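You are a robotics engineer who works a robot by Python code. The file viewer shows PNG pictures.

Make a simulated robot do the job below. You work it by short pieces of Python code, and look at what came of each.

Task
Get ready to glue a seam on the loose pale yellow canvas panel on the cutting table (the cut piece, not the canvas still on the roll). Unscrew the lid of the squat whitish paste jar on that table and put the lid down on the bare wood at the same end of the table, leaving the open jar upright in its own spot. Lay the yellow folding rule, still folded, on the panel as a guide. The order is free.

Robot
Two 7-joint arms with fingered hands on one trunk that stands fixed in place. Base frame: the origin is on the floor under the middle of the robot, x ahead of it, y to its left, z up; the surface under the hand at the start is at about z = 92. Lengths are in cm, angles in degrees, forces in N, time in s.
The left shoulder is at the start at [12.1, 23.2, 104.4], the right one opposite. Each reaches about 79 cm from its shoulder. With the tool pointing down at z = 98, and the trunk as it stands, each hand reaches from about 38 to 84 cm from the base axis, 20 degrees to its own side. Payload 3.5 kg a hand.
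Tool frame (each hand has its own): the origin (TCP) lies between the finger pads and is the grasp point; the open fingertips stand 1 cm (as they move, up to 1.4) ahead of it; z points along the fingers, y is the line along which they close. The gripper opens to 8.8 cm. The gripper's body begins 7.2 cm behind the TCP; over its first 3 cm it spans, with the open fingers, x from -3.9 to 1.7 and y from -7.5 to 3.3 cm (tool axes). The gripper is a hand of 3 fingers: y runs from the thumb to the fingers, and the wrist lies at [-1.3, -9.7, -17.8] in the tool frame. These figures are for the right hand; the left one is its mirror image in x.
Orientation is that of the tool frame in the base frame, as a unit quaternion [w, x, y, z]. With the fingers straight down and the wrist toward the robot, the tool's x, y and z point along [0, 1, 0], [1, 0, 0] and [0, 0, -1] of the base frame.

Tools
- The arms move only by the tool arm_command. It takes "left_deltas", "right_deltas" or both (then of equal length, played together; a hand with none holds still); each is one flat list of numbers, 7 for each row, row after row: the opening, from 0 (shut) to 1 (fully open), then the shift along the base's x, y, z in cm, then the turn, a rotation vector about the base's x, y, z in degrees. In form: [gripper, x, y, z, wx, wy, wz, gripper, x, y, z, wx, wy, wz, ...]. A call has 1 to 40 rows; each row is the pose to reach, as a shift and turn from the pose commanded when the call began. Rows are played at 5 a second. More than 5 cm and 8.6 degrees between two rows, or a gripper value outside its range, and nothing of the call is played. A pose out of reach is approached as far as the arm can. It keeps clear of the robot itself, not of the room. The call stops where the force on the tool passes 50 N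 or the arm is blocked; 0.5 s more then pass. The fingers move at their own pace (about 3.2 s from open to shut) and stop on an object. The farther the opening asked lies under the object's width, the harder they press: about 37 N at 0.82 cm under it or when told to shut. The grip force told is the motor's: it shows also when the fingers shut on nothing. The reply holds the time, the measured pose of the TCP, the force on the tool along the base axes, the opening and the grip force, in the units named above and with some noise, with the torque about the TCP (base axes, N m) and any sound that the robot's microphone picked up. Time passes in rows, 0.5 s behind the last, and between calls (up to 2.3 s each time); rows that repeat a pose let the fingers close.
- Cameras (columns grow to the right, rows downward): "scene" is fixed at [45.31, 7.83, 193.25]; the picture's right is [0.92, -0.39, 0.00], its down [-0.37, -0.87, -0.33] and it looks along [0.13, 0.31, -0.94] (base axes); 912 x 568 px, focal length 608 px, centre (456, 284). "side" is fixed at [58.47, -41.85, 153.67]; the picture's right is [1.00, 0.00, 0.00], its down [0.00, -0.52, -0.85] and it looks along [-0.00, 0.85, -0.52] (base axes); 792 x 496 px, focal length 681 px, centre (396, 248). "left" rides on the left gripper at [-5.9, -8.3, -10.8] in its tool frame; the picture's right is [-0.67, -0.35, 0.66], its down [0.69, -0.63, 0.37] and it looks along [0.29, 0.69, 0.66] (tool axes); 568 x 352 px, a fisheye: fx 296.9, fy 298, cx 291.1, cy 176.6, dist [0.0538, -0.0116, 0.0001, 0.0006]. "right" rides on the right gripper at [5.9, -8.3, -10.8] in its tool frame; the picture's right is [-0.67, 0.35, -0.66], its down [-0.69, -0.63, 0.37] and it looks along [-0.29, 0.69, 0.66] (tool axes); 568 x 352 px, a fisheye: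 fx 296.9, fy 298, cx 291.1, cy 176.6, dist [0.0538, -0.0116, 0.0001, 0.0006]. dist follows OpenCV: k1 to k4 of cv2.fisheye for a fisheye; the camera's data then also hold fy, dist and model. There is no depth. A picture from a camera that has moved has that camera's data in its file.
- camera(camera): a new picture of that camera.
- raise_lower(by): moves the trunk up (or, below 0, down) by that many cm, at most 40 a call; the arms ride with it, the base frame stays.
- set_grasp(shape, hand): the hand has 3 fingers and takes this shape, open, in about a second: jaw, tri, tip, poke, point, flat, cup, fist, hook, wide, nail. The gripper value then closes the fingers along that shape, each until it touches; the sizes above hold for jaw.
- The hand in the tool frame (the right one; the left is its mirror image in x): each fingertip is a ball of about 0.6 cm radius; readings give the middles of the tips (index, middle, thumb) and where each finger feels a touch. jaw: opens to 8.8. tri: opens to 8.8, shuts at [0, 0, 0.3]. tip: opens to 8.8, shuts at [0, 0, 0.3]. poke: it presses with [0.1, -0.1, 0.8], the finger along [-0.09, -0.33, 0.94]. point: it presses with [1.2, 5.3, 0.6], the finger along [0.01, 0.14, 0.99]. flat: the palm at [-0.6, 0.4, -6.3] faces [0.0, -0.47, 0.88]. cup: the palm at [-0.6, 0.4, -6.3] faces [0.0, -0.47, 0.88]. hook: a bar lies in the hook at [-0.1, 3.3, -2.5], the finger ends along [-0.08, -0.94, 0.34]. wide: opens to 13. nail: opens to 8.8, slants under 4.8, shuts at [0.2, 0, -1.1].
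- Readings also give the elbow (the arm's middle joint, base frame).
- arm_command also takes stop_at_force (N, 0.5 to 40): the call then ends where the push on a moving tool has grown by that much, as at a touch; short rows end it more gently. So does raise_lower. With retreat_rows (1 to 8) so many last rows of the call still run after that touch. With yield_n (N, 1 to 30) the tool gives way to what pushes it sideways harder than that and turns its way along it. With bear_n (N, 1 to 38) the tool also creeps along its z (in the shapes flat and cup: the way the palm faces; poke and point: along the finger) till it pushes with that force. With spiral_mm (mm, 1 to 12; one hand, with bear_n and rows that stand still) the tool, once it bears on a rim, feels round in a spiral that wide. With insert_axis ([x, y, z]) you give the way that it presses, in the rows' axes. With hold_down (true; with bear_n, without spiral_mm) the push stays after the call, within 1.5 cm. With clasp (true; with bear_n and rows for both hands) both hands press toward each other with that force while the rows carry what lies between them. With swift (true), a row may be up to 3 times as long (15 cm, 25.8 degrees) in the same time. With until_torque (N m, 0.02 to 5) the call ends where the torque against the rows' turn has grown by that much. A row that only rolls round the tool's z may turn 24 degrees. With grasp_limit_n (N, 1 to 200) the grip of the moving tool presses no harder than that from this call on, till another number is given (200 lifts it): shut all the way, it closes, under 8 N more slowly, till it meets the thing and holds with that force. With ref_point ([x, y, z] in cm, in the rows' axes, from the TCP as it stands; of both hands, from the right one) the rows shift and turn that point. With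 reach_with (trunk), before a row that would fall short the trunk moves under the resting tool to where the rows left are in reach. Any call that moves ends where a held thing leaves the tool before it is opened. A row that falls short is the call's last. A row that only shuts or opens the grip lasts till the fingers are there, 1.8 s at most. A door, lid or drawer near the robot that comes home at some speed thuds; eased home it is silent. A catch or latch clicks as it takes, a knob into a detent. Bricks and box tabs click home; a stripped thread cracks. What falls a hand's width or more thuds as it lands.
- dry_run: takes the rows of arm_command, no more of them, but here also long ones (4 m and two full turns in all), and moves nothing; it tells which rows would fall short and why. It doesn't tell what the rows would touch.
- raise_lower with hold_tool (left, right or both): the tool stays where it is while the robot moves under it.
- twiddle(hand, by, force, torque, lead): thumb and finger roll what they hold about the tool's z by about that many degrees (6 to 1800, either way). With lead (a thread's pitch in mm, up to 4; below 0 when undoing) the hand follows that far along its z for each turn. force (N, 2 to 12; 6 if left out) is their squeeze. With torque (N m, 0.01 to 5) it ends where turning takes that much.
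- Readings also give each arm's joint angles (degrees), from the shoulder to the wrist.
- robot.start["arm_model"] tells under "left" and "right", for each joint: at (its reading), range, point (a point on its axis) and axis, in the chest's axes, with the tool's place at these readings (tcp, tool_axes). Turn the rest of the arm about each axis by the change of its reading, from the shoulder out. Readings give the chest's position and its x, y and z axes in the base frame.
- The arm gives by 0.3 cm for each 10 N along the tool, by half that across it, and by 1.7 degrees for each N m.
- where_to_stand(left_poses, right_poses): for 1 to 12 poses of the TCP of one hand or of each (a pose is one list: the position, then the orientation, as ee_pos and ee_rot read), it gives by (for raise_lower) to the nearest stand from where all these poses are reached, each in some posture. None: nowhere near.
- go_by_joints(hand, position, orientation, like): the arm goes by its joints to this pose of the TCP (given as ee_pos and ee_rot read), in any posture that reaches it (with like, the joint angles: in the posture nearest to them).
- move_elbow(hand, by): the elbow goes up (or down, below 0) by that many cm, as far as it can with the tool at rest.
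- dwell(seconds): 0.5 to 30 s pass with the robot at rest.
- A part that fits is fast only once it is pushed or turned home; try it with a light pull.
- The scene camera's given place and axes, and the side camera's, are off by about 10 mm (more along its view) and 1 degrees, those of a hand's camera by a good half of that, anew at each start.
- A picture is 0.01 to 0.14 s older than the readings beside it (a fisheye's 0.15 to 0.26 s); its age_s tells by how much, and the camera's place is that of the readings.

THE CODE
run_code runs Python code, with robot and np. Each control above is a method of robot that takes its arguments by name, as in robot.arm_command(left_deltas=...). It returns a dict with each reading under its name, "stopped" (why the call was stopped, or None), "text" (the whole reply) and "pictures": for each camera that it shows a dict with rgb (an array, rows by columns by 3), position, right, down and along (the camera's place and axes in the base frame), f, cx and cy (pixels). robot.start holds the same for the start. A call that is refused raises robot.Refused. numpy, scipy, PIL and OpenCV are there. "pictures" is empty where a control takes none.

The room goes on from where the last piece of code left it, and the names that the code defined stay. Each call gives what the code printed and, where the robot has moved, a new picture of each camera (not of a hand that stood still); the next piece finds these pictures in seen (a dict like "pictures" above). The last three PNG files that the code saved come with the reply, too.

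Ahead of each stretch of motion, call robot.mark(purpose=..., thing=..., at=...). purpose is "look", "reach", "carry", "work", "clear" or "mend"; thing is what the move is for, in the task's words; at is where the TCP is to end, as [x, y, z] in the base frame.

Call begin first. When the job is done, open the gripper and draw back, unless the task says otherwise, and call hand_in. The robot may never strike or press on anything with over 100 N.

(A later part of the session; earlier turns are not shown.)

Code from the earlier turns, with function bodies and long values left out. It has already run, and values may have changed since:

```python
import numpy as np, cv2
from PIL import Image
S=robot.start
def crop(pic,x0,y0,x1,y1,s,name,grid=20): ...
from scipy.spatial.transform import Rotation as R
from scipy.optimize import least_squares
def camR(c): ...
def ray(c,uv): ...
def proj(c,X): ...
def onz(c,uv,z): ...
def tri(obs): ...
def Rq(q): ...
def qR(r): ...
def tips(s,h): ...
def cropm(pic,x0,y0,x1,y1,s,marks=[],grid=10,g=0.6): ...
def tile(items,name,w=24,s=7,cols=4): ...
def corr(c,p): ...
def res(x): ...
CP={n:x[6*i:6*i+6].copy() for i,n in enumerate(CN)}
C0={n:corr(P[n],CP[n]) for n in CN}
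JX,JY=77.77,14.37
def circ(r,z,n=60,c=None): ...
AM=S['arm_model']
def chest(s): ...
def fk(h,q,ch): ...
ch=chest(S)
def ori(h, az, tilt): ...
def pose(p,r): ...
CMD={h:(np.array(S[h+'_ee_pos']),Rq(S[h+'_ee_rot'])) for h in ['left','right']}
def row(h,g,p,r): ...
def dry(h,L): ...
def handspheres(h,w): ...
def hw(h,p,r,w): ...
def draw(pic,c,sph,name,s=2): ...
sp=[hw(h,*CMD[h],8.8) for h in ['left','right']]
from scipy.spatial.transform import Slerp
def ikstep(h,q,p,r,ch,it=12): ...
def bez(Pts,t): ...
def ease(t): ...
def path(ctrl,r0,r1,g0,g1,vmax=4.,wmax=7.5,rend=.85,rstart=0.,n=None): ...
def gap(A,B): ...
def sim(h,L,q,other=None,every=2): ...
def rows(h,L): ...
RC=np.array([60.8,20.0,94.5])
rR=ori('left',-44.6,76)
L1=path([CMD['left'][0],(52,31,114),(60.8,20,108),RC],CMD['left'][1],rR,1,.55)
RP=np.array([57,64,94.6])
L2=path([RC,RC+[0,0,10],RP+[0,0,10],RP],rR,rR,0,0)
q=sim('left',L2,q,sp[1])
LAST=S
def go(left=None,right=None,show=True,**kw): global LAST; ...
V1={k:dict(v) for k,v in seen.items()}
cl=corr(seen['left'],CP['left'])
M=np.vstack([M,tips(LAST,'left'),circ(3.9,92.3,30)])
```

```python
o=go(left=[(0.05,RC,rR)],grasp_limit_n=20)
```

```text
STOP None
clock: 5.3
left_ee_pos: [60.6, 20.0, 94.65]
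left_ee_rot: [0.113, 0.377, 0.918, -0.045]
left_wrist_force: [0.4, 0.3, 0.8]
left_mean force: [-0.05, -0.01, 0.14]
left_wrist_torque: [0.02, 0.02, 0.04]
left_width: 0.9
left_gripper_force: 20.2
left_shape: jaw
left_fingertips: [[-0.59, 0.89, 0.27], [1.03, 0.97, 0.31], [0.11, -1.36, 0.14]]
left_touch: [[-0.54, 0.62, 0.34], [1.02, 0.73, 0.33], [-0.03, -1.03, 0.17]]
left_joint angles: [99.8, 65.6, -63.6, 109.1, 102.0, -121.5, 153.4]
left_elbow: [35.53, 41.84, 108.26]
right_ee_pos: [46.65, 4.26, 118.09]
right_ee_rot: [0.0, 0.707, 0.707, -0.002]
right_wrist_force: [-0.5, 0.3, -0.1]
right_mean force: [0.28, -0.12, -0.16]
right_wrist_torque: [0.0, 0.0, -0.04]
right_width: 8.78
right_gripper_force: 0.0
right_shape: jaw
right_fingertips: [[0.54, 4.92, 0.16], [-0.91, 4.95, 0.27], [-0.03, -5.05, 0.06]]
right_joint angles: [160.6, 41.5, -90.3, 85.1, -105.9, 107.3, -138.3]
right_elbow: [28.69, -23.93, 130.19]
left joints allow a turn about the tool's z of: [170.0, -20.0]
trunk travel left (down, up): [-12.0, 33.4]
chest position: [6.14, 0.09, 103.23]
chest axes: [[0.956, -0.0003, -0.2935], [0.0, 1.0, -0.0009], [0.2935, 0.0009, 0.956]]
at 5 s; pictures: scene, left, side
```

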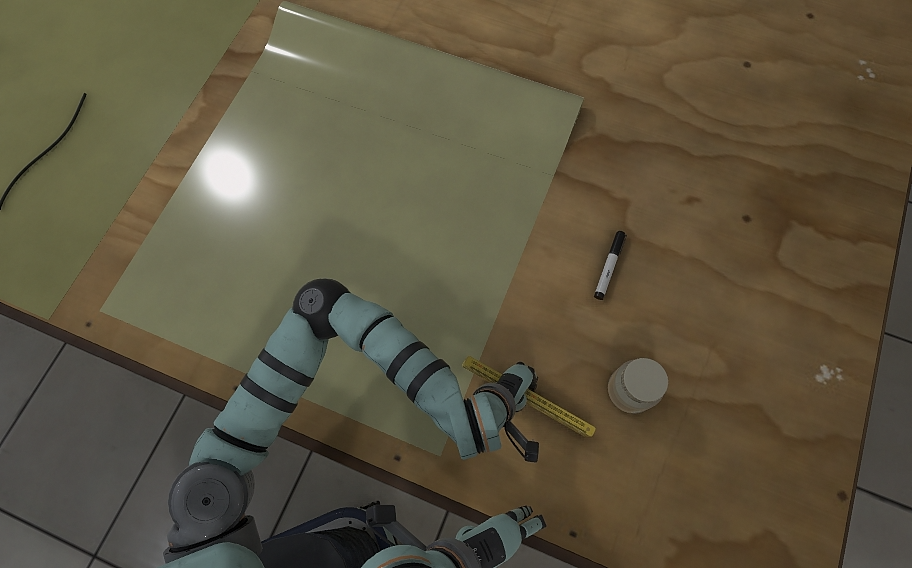

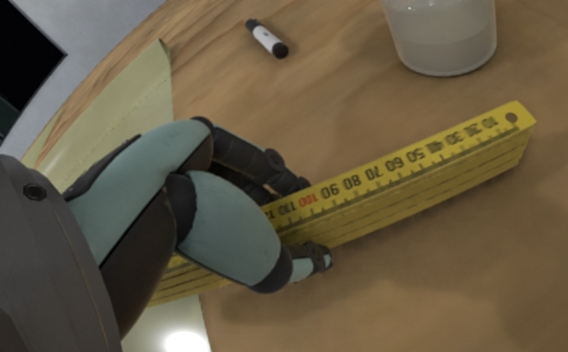

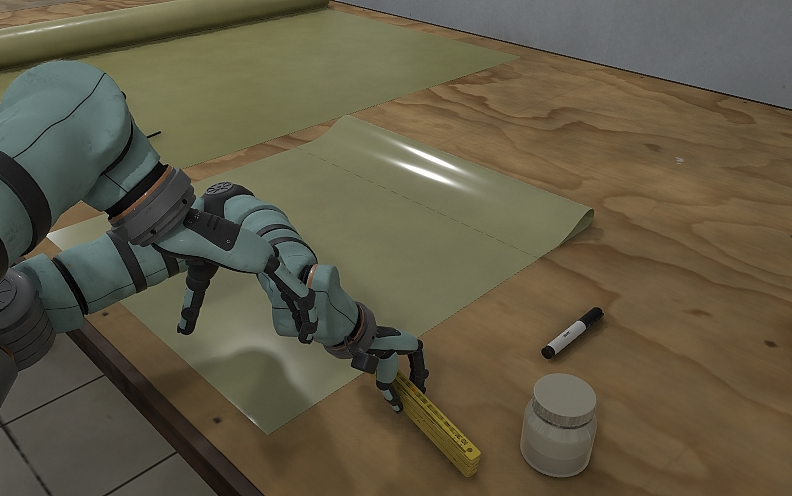

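```python
V2={k:dict(v) for k,v in seen.items()}; S2=LAST
Image.fromarray(cropm(seen['left'],440,80,560,200,8)).save('a.png')
Image.fromarray(cropm(seen['side'],370,360,500,490,7)).save('b.png')
Image.fromarray(cropm(seen['scene'],450,345,610,450,6)).save('c.png')
```

```text
at 5 s; pictures: a.png, b.png, c.png
```

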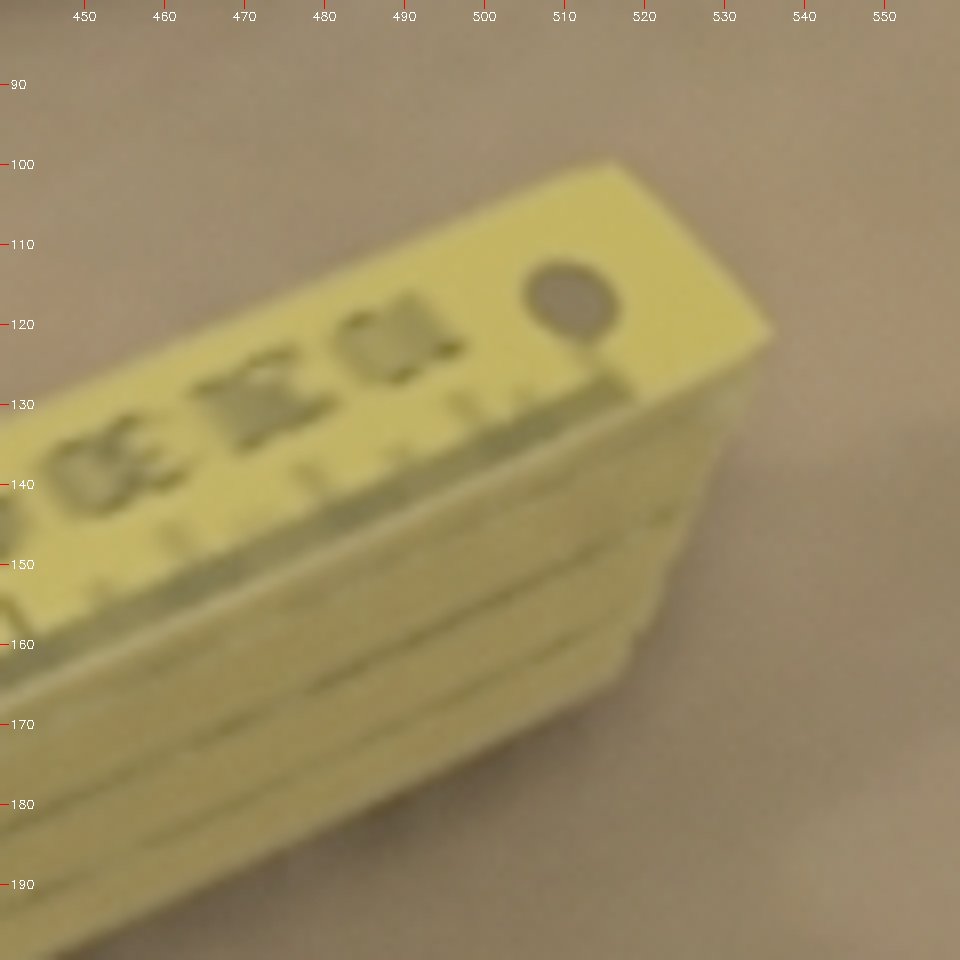

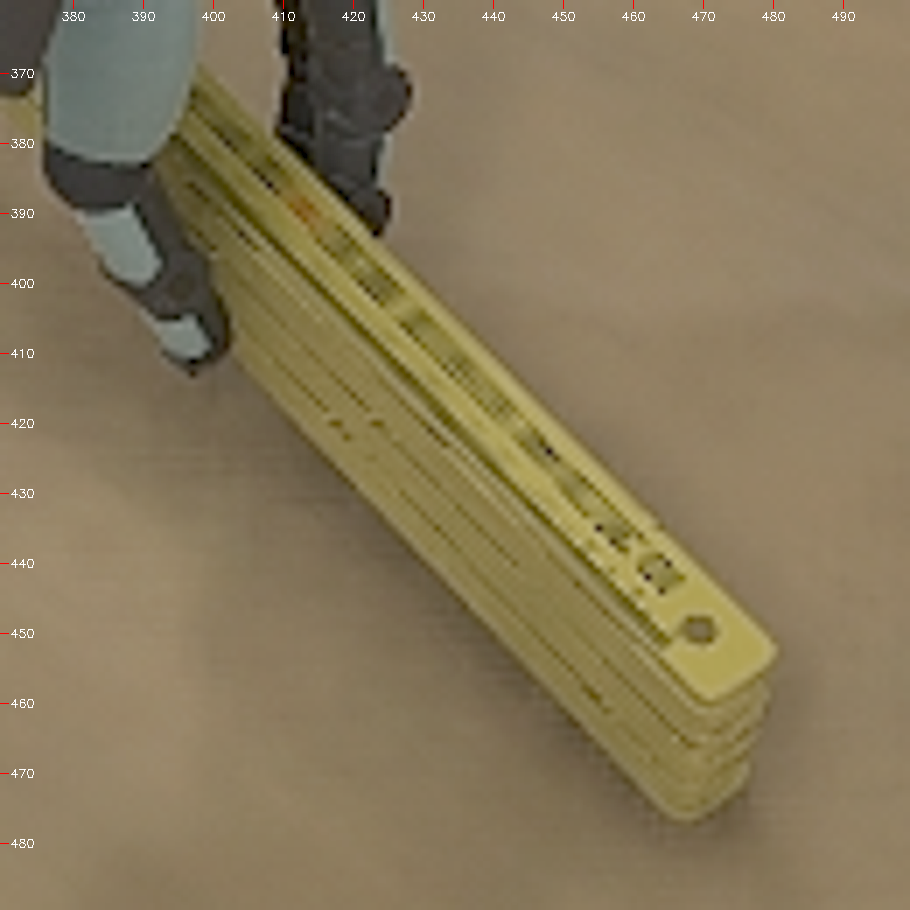

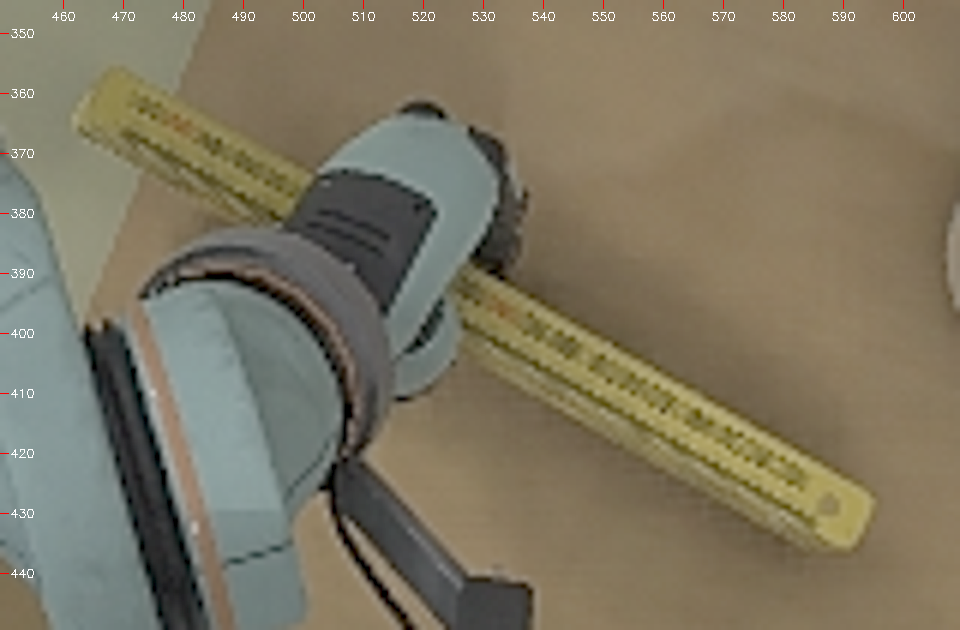

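```python
cl=corr(V2['left'],CP['left']); cl1=corr(V1['left'],CP['left'])
a=tri([(cl,(511,117.3)),(C0['side'],(469.6,449.5)),(C0['scene'],(587.5,428.5))]);print('rivet',a)
b=tri([(cl,(308,199)),(C0['side'],(413,390)),(C0['scene'],(533.5,396.5))]);print('red',b)
t=tri([(cl,(536,121)),(C0['side'],(471,460.3))]);print('top near',t)
u=tri([(cl,(517,164)),(C0['side'],(467.5,477.5))]);print('bottom near',u)
print('before',tri([(cl1,(473,98.5)),(C0['side'],(476,442.5)),(C0['scene'],(588.6,419))]),tri([(cl1,(308,212.5)),(C0['side'],(412,396)),(C0['scene'],(530.5,394))]))
print(tri([(cl1,(497,96)),(C0['side'],(479,452))]),tri([(cl1,(494.5,140)),(C0['side'],(477.5,472))]))
d=a[0]-b[0]; print(np.degrees(np.arctan2(d[1],d[0])),np.degrees(np.arcsin(d[2]/np.linalg.norm(d))),t[0]-u[0])
```

```text
rivet (array([67.24, 10.91, 95.92]), [array([-11.1,  -8.6]), array([-1.7,  2.3]), array([0.2, 2.5])])
red (array([61.38, 18.98, 97.15]), [array([-2.4, -2.7]), array([-0.2,  1.1]), array([-0.2,  0.2])])
top near (array([67.11,  9.38, 95.84]), [array([-4.6, -9. ]), array([-3.1,  3.1])])
bottom near (array([66.97,  9.94, 92.49]), [array([-3.3, -8. ]), array([-3.3,  2.7])])
before (array([68.3 , 12.5 , 95.62]), [array([-1. , -0.1]), array([-0.1,  0. ]), array([0.2, 0.3])]) (array([61.37, 19.7 , 95.67]), [array([-0.4,  0.1]), array([0.3, 0. ]), array([-0.1,  0.1])])
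(array([68.51, 11.21, 95.55]), [array([-0. , -0.1]), array([-0.,  0.])]) (array([68.53, 11.29, 92.13]), [array([-0.9, -1.7]), array([-0.7,  0.7])])
-54.00767622771755 -7.050496263267245 [ 0.14 -0.56  3.35]
at 5 s; pictures: none, as the robot has not moved
```

```python
def snap(c):
    o=robot.camera(camera=c); return o['pictures'][c]
V3={c:snap(c) for c in ['left','side','scene']}
print(V3['left']['position'],V2['left']['position'],V1['left']['position'])
Image.fromarray(cropm(V3['left'],130,0,560,320,3,grid=20)).save('a.png')
Image.fromarray(cropm(V3['side'],370,360,500,490,7)).save('b.png')
Image.fromarray(cropm(V3['scene'],450,345,610,450,6)).save('c.png')
```

```text
[ 56.81  11.71 106.6 ] [ 56.81  11.71 106.6 ] [ 57.03  11.95 106.44]
at 5 s; pictures: a.png, b.png, c.png
```

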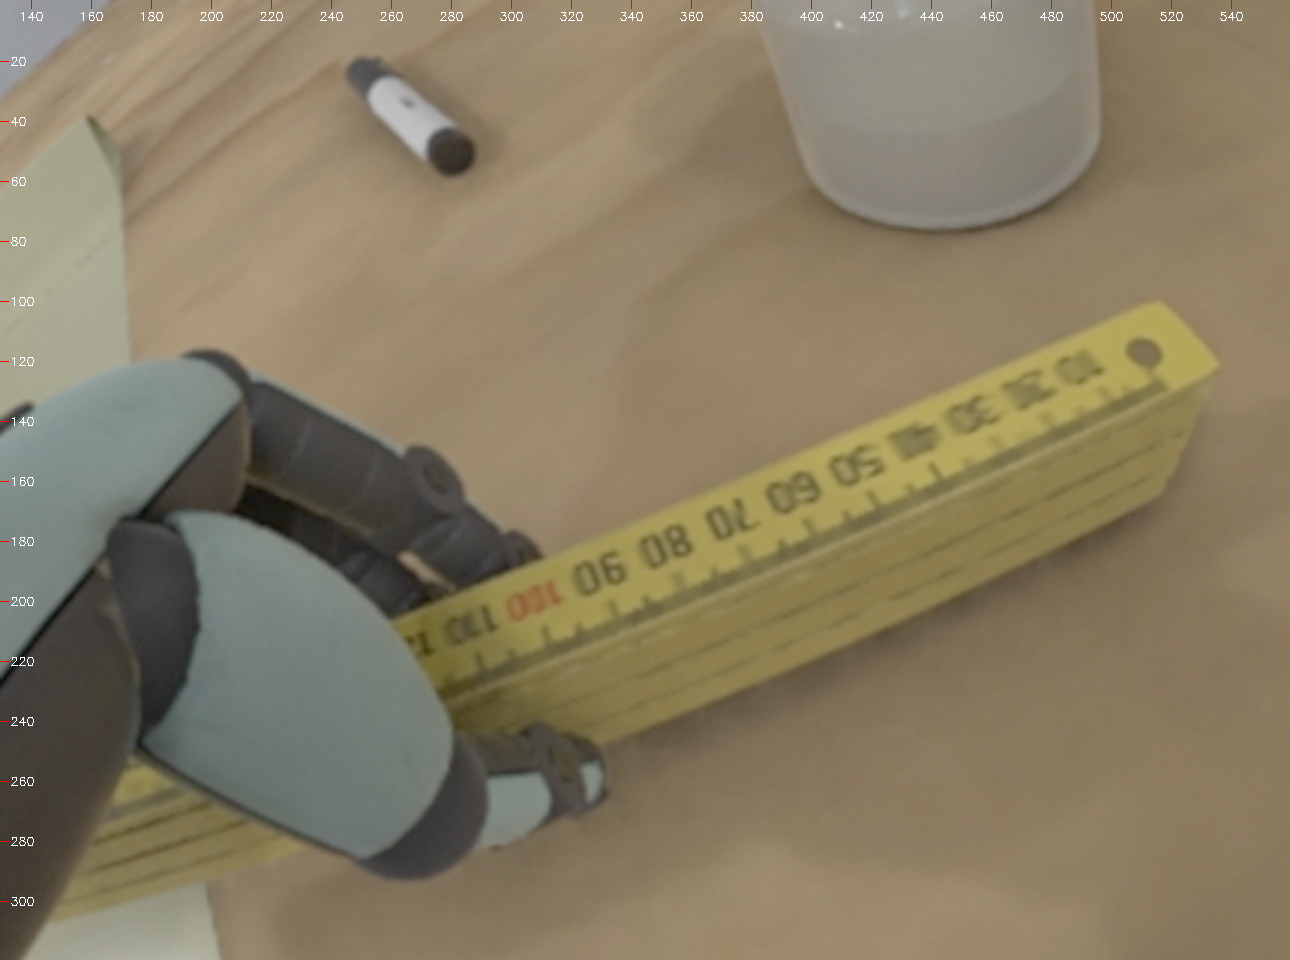

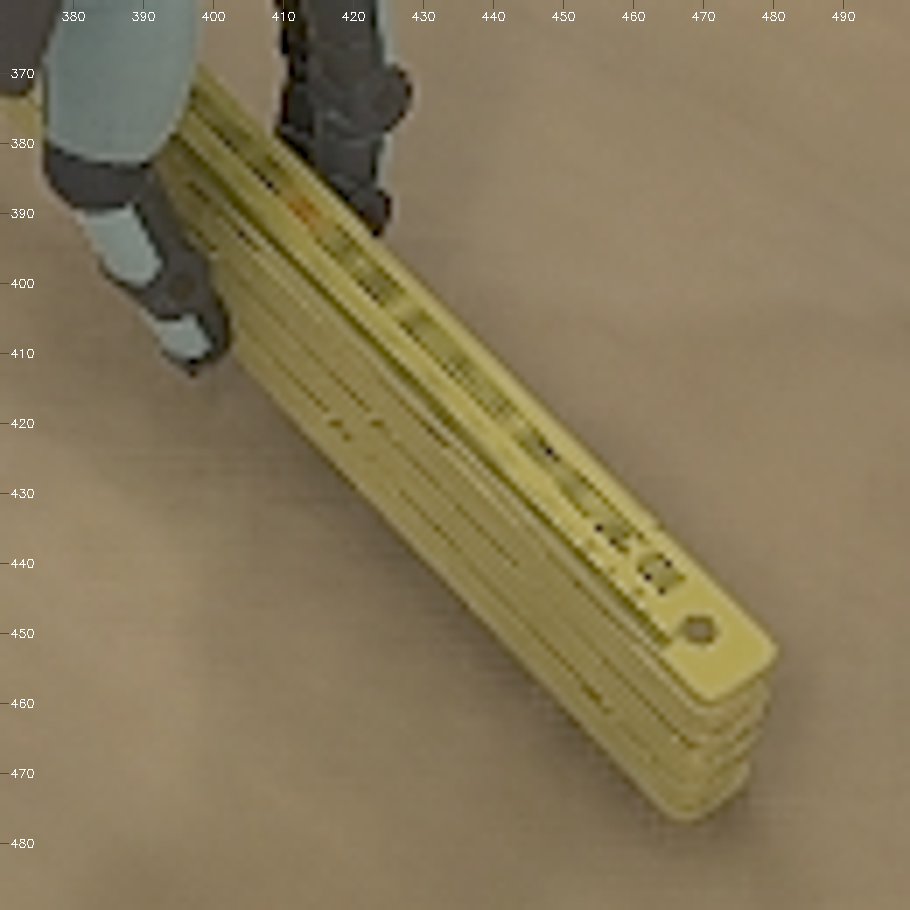

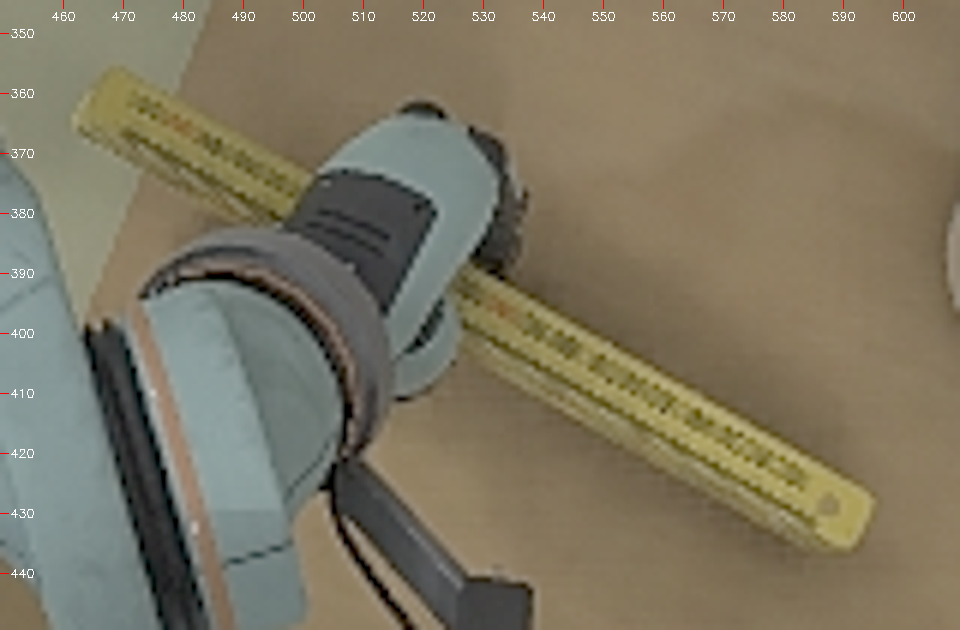

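```python
ref={'riv':[68.3,12.5,95.62],'red':[61.37,19.7,95.67],'tn':[68.51,11.21,95.58],'bn':[68.53,11.29,92.13],'tf':[69.62,12.33,95.6],'FLf':[53.12,28.66,95.72],'FLn':[51.99,27.56,95.73]}
ob=[('riv','left',(511,117.3)),('riv','side',(469.6,449.5)),('riv','scene',(587.5,428.5)),('red','left',(307.5,200.5)),('red','side',(413,390)),('red','scene',(533.5,396.5)),
('tn','left',(536,121)),('tn','side',(471,460.3)),('bn','left',(517,164)),('bn','side',(467.5,477.5)),('tf','left',(516,99)),('tf','side',(481,452)),('tf','scene',(595.8,427.5)),('FLf','scene',(468.5,355.3)),('FLn','scene',(463,364))]
def rr(x):
    r=R.from_rotvec(np.radians(x[3:6])); c=dict(C0); c['left']=dict(cl1); c['left']['position']=cl1['position']+x[6:9]
    return np.r_[np.concatenate([proj(c[cn],RC+x[:3]+r.apply(np.array(ref[k])-RC))[0]-uv for k,cn,uv in ob]),x[6:9]/.08]
s=least_squares(rr,np.zeros(9)); print(s.x,s.fun)
rrule=R.from_rotvec(np.radians(s.x[3:6])); trule=s.x[:3]
ax=np.array([np.cos(np.radians(-44.6)),np.sin(np.radians(-44.6)),0])
print('roll',s.x[3:6]@ax,'pitch',s.x[3:6]@np.cross([0,0,1],ax))
tp=RC+rR.apply(np.array(S2['left_touch'])); print(RC+rrule.inv().apply(tp-RC-trule))
```

```text
[-0.04 -0.6   2.23  9.67  4.24 -7.24  0.31  0.29  0.16] [-0.61 -1.56 -1.49  1.32  0.24  2.    1.17  1.71 -0.22 -2.14  0.5   0.39  0.2  -1.56 -1.64  1.47 -1.52 -0.46 -2.43  0.47 -1.91 -0.86 -0.94  2.2  -0.07  1.86
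  1.09 -0.68  1.55 -0.87  3.88  3.66  2.05]
roll 3.9080801618786922 pitch 9.808512788813506
[[61.82 20.32 92.06]
 [60.73 21.25 91.44]
 [60.39 19.35 92.14]]
at 5 s; pictures: none, as the robot has not moved
```

```python
print({c:(V2[c]['age_s'],V3[c]['age_s']) for c in V3})
print(robot.camera(camera='right')['text'])
for k in ['riv','red','tf']:
    O={cn:uv for kk,cn,uv in ob if kk==k}
    print(k,tri([(C0['side'],O['side']),(C0['scene'],O['scene'])]),tri([(C0['side'],O['side']),(cl1,O['left'])]),tri([(cl1,O['left']),(C0['scene'],O['scene'])]))
V3['right']=snap('right')
Image.fromarray(cropm(V3['right'],0,40,260,200,5,grid=20)).save('a.png')
```

```text
{'left': (0.18, 0.18), 'side': (0.077, 0.077), 'scene': (0.08, 0.08)}
taken
riv (array([67.44, 11.28, 95.85]), [array([-0.3,  0.1]), array([ 0.2, -0.1])]) (array([67.17, 10.84, 95.96]), [array([-2.3,  2.5]), array([-3.9, -7.1])]) (array([67.42, 10.94, 95.34]), [array([-7.2, -2. ]), array([0.4, 2.3])])
red (array([61.4 , 18.98, 97.32]), [array([-0.,  0.]), array([ 0., -0.])]) (array([61.36, 18.96, 97.25]), [array([-0.4,  0.6]), array([-1.1, -1.6])]) (array([61.42, 19.02, 97.02]), [array([ 0.4, -0.5]), array([-0.2, -0. ])])
tf (array([68.68, 10.91, 95.89]), [array([ 0., -0.]), array([-0.,  0.])]) (array([68.38, 10.48, 95.94]), [array([-2.3,  2.8]), array([-4.2, -7. ])]) (array([68.72, 10.57, 95.26]), [array([-7.1, -1.9]), array([0.4, 2.4])])
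at 5 s; pictures: a.png
```

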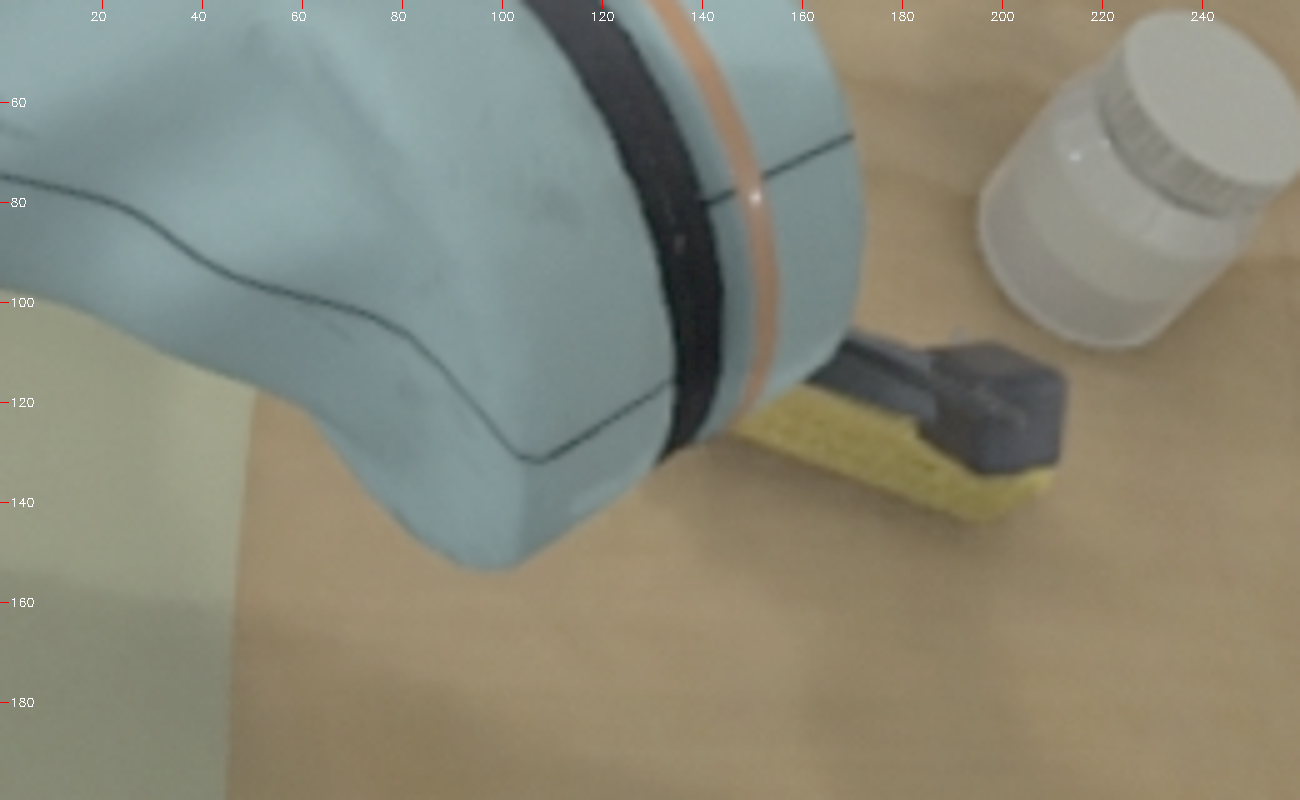

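```python
o=robot.dwell(seconds=0.5); LAST=o; print(o['text'])
```

```text
clock: 5.8
left_ee_pos: [60.62, 20.02, 94.65]
left_ee_rot: [0.113, 0.377, 0.918, -0.045]
left_wrist_force: [-0.2, -0.7, 0.2]
left_mean force: [0.17, 0.13, 0.13]
left_wrist_torque: [0.0, 0.03, -0.03]
left_width: 0.89
left_gripper_force: 19.0
left_shape: jaw
left_fingertips: [[-0.46, 0.97, 0.29], [1.03, 0.97, 0.31], [0.0, -1.47, 0.16]]
left_touch: [[-0.49, 0.61, 0.25], [1.06, 0.76, 0.3], [0.04, -1.07, 0.25]]
left_joint angles: [99.8, 65.6, -63.6, 109.1, 102.0, -121.5, 153.4]
left_elbow: [35.53, 41.84, 108.26]
right_ee_pos: [46.66, 4.26, 118.08]
right_ee_rot: [0.0, 0.707, 0.707, -0.002]
right_wrist_force: [0.0, -0.7, 0.1]
right_mean force: [0.16, -0.49, -0.23]
right_wrist_torque: [-0.04, -0.01, 0.01]
right_width: 8.78
right_gripper_force: 0.0
right_shape: jaw
right_fingertips: [[0.54, 4.92, 0.16], [-0.91, 4.95, 0.27], [-0.03, -5.05, 0.06]]
right_joint angles: [160.6, 41.5, -90.3, 85.1, -105.9, 107.3, -138.3]
right_elbow: [28.69, -23.93, 130.19]
trunk travel left (down, up): [-12.0, 33.4]
chest position: [6.14, 0.09, 103.23]
chest axes: [[0.9559, -0.0003, -0.2936], [0.0, 1.0, -0.001], [0.2936, 0.0009, 0.9559]]
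at 6 s; pictures: scene, side
```

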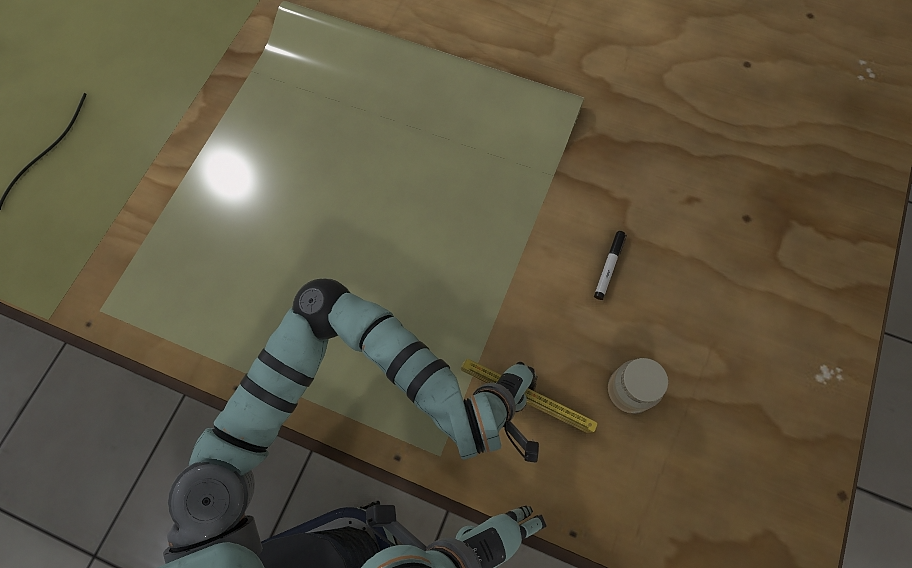

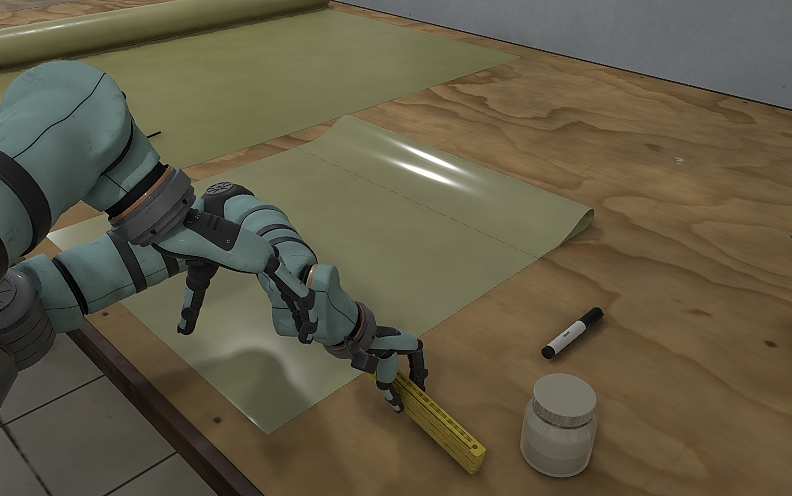

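```python
V4={c:snap(c) for c in ['left','side','scene']}
Image.fromarray(cropm(V4['left'],130,60,560,352,3,grid=20)).save('a.png')
Image.fromarray(cropm(V4['side'],360,350,500,490,7)).save('b.png')
Image.fromarray(cropm(V4['scene'],450,345,610,450,6)).save('c.png')
```

```text
at 6 s; pictures: a.png, b.png, c.png
```

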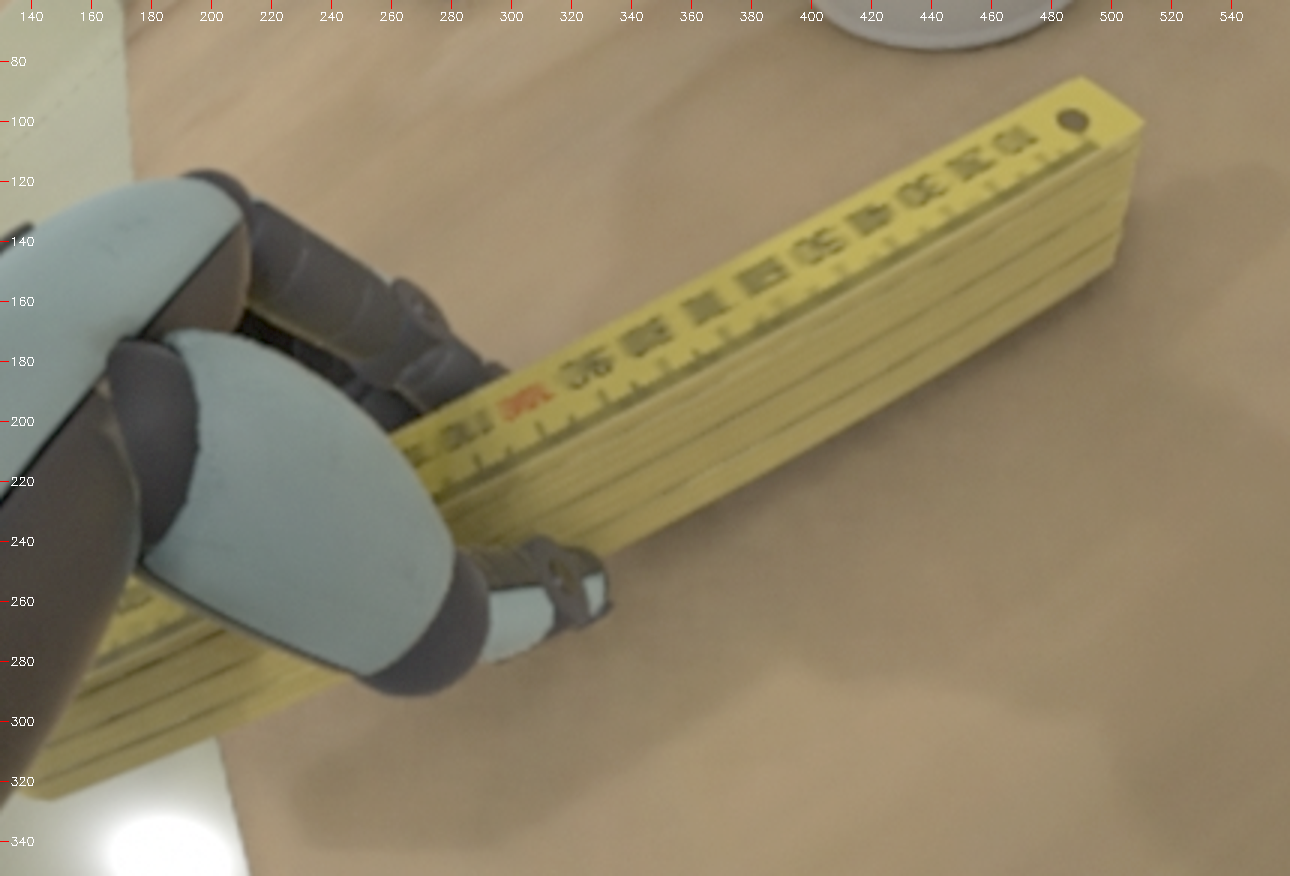

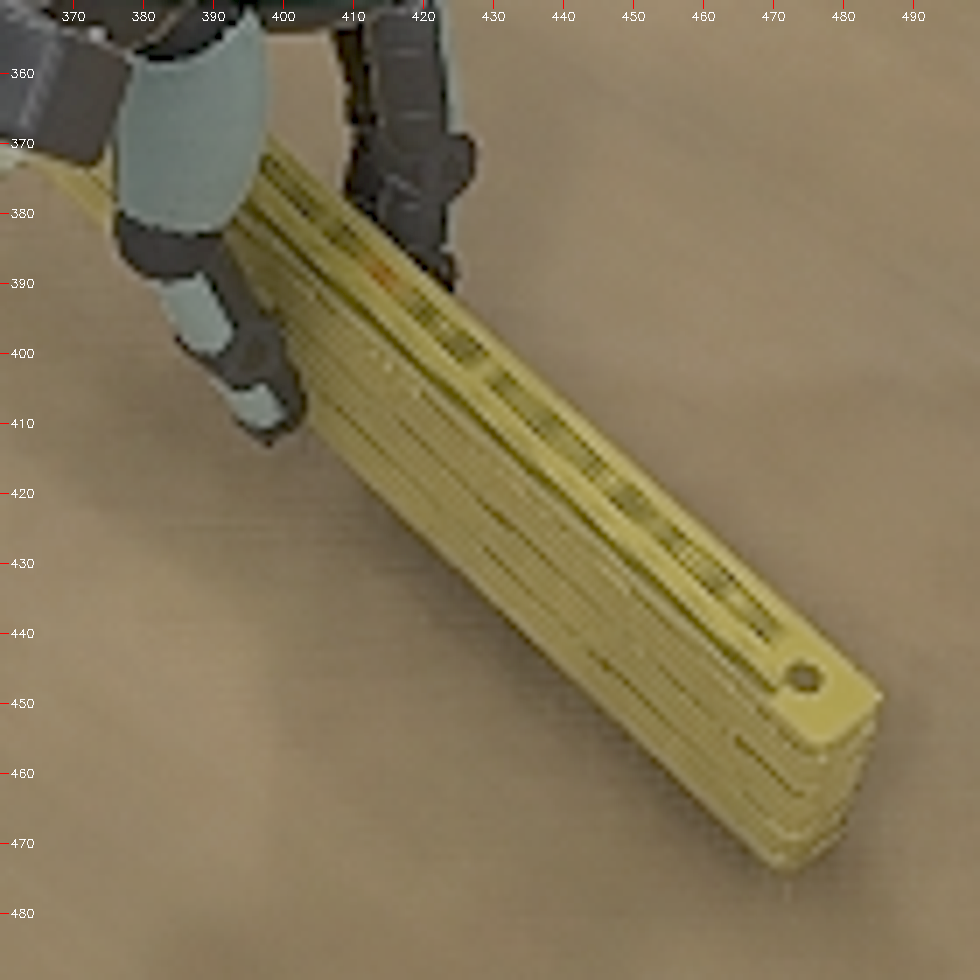

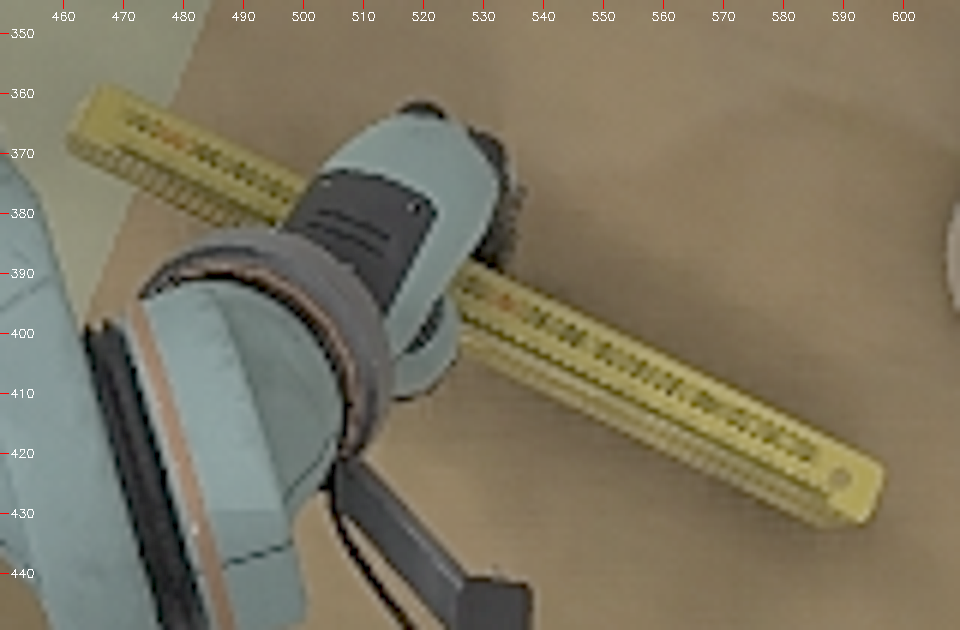

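```python
RG=np.array([60.8,20.0,94.8])
robot.mark(purpose='mend',thing='yellow folding rule',at=RG.tolist())
dn=np.array([0,0,1.])
o=go(left=[(0.05,RC-.4*dn,rR),(0.05,RC-.8*dn,rR),(0.05,RC-1.05*dn,rR),(0.29,RC-1.05*dn,rR),(0.31,RC-.7*dn,rR),(0.31,RC-.1*dn,ori('left',-44.6,80)),(0.31,RG,ori('left',-44.6,83))])
```

```text
STOP None
clock: 8.6
left_ee_pos: [60.52, 19.8, 95.1]
left_ee_rot: [0.055, 0.38, 0.923, -0.024]
left_wrist_force: [0.8, 0.8, -0.3]
left_wrist_torque: [-0.01, -0.01, -0.03]
left_width: 2.57
left_gripper_force: 0.1
left_shape: jaw
left_fingertips: [[-0.56, 1.94, 0.49], [0.86, 2.05, 0.37], [-0.03, -2.11, 0.3]]
left_joint angles: [104.5, 62.6, -67.6, 104.2, 109.4, -127.8, 153.0]
left_elbow: [36.88, 40.26, 109.13]
right_ee_pos: [46.64, 4.26, 118.08]
right_ee_rot: [0.0, 0.707, 0.707, -0.002]
right_wrist_force: [0.2, 0.0, -0.2]
right_wrist_torque: [-0.01, -0.02, -0.05]
right_width: 8.78
right_gripper_force: 0.0
right_shape: jaw
right_fingertips: [[0.54, 4.92, 0.16], [-0.91, 4.95, 0.27], [-0.03, -5.05, 0.06]]
right_joint angles: [160.6, 41.5, -90.3, 85.1, -105.9, 107.3, -138.3]
right_elbow: [28.69, -23.93, 130.19]
left joints allow a turn about the tool's z of: [160.0, -60.0]
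trunk travel left (down, up): [-12.0, 33.4]
chest position: [6.13, 0.08, 103.23]
chest axes: [[0.956, -0.0002, -0.2934], [0.0, 1.0, -0.0009], [0.2934, 0.0009, 0.956]]
at 9 s; pictures: scene, left, side
```

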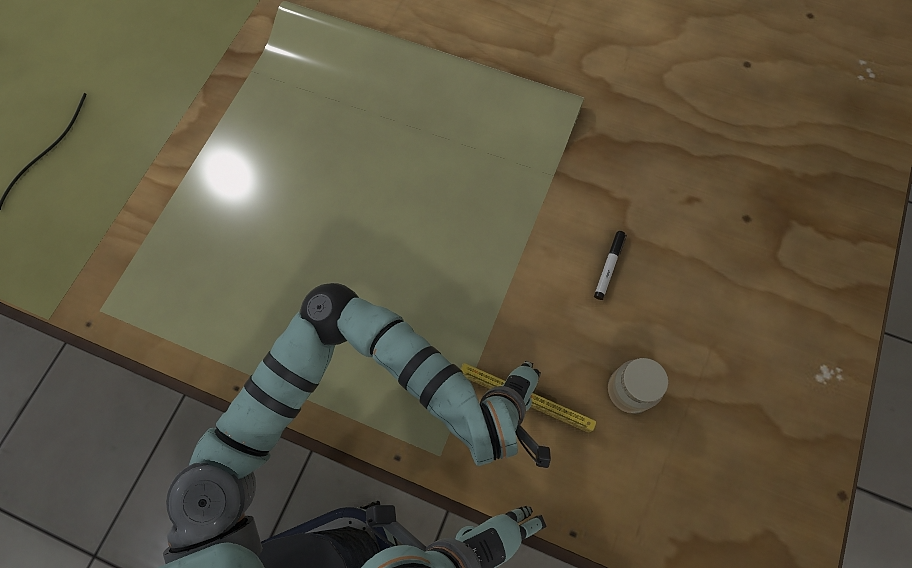

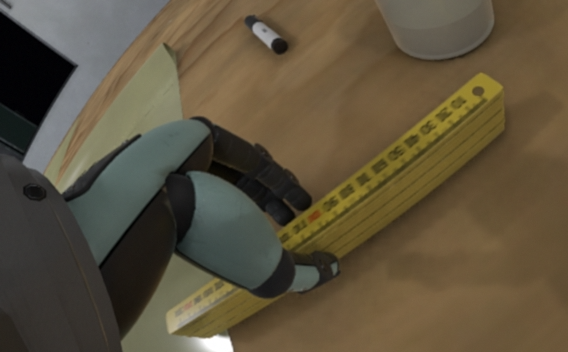

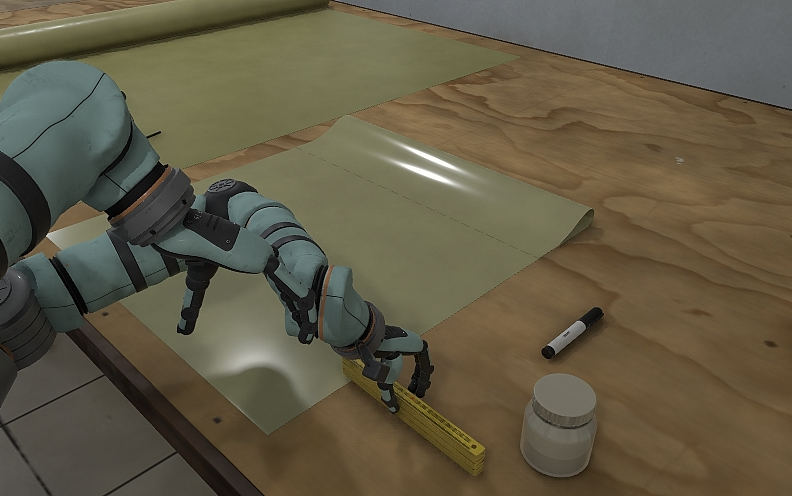

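```python
rR=ori('left',-44.6,83)
V5={k:dict(v) for k,v in seen.items()}
o=go(left=[(0.12,RG,rR)],grasp_limit_n=7)
V6={c:snap(c) for c in ['left','side']}
Image.fromarray(np.hstack([cropm(V['side'],335,345,500,490,4) for V in (V5,V6)])).save('a.png')
```

```text
STOP None
clock: 9.5
left_ee_pos: [60.71, 19.91, 94.98]
left_ee_rot: [0.055, 0.38, 0.923, -0.024]
left_wrist_force: [0.1, -1.1, -0.5]
left_mean force: [0.07, -0.09, -0.29]
left_wrist_torque: [-0.02, 0.01, 0.0]
left_width: 1.5
left_gripper_force: 6.6
left_shape: jaw
left_fingertips: [[-0.51, 1.08, 0.35], [0.87, 1.3, 0.32], [0.06, -1.42, 0.28]]
left_touch: [[-0.49, 0.83, 0.4], [0.88, 0.81, 0.31], [-0.04, -0.89, 0.13]]
left_joint angles: [104.4, 62.6, -67.5, 104.0, 109.2, -127.7, 152.8]
left_elbow: [36.79, 39.75, 109.32]
right_ee_pos: [46.67, 4.25, 118.07]
right_ee_rot: [0.0, 0.707, 0.707, -0.002]
right_wrist_force: [0.3, 0.4, -0.6]
right_mean force: [0.26, -0.17, -0.05]
right_wrist_torque: [0.01, 0.0, 0.0]
right_width: 8.78
right_gripper_force: 0.1
right_shape: jaw
right_fingertips: [[0.54, 4.92, 0.16], [-0.91, 4.95, 0.27], [-0.03, -5.05, 0.06]]
right_joint angles: [160.6, 41.5, -90.3, 85.1, -105.9, 107.3, -138.3]
right_elbow: [28.69, -23.93, 130.19]
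left joints allow a turn about the tool's z of: [160.0, -60.0]
trunk travel left (down, up): [-12.0, 33.4]
chest position: [6.16, 0.08, 103.23]
chest axes: [[0.9559, -0.0003, -0.2937], [0.0, 1.0, -0.0009], [0.2937, 0.0009, 0.9559]]
at 10 s; pictures: scene, left, side, a.png
```

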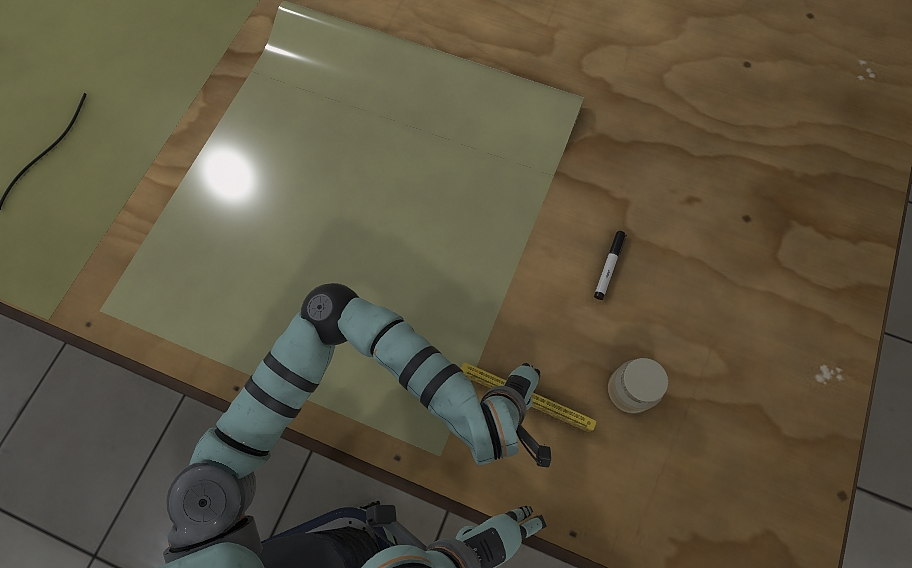

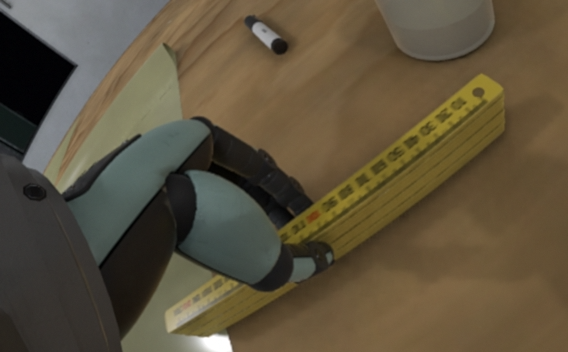

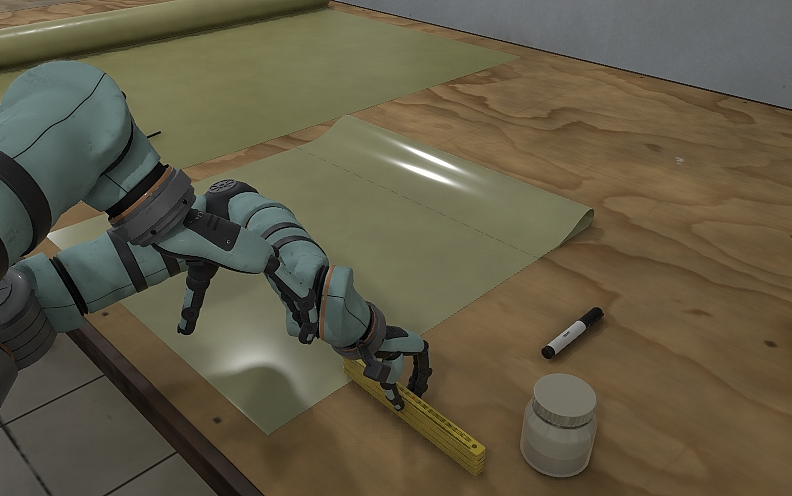

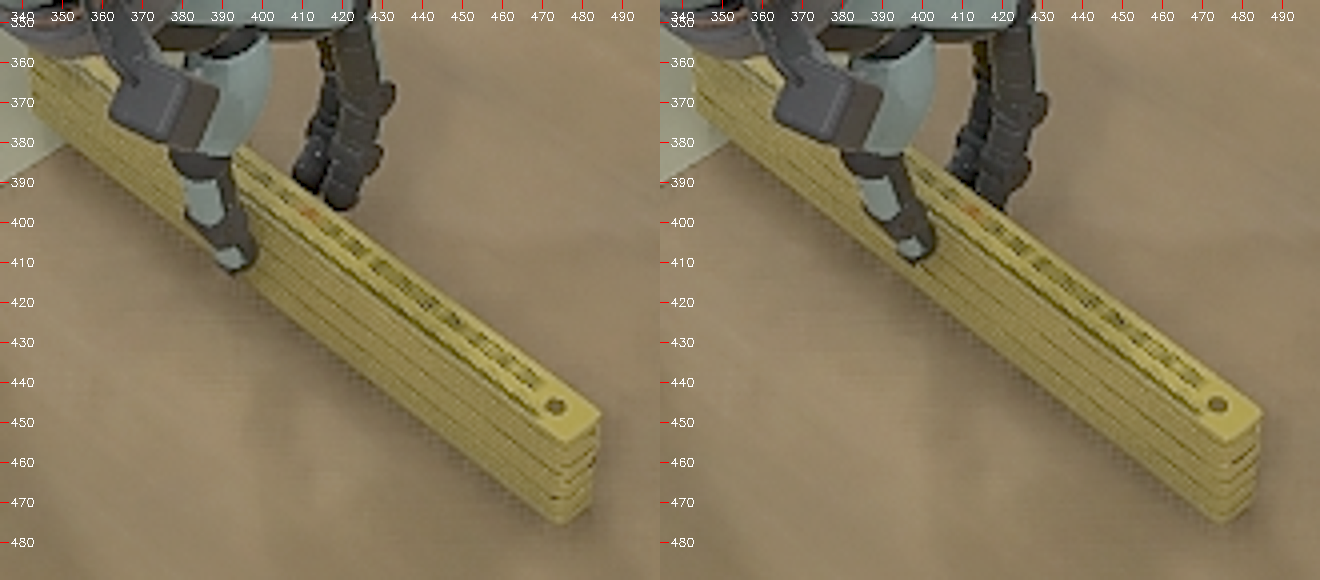

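```python
RP=np.array([57,64,94.8]); rP=ori('left',-43,83)
robot.mark(purpose='carry',thing='yellow folding rule',at=RP.tolist())
L=path([RG,RG+[0,0,7],RP+[0,0,7],RP+[0,0,1.6]],rR,rP,.12,.12)
o=go(left=L)
```

```text
STOP None
clock: 14.4
left_ee_pos: [56.85, 63.91, 96.51]
left_ee_rot: [0.055, 0.365, 0.929, -0.022]
left_wrist_force: [0.8, 0.5, -0.5]
left_wrist_torque: [0.0, 0.01, 0.02]
left_width: 1.51
left_gripper_force: 6.7
left_shape: jaw
left_fingertips: [[-0.51, 1.08, 0.35], [0.87, 1.3, 0.32], [0.06, -1.42, 0.28]]
left_touch: [[-0.51, 0.86, 0.25], [0.93, 0.79, 0.24], [0.04, -0.89, 0.19]]
left_joint angles: [71.5, 100.7, -48.0, 69.9, 102.8, -77.9, 65.8]
left_elbow: [19.93, 52.25, 109.64]
right_ee_pos: [46.67, 4.28, 118.08]
right_ee_rot: [0.0, 0.707, 0.707, -0.002]
right_wrist_force: [-0.2, 0.2, 0.4]
right_wrist_torque: [0.03, 0.03, 0.03]
right_width: 8.78
right_gripper_force: 0.0
right_shape: jaw
right_fingertips: [[0.54, 4.92, 0.16], [-0.91, 4.95, 0.27], [-0.03, -5.05, 0.06]]
right_joint angles: [160.4, 41.8, -90.2, 85.4, -105.9, 107.1, -138.3]
right_elbow: [28.84, -24.4, 130.38]
left joints allow a turn about the tool's z of: [60.0, -70.0]
trunk travel left (down, up): [-12.0, 33.4]
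chest position: [6.19, 0.22, 103.23]
chest axes: [[0.9562, -0.0006, -0.2926], [0.0, 1.0, -0.0022], [0.2926, 0.0021, 0.9562]]
at 14 s; pictures: scene, left, side
```

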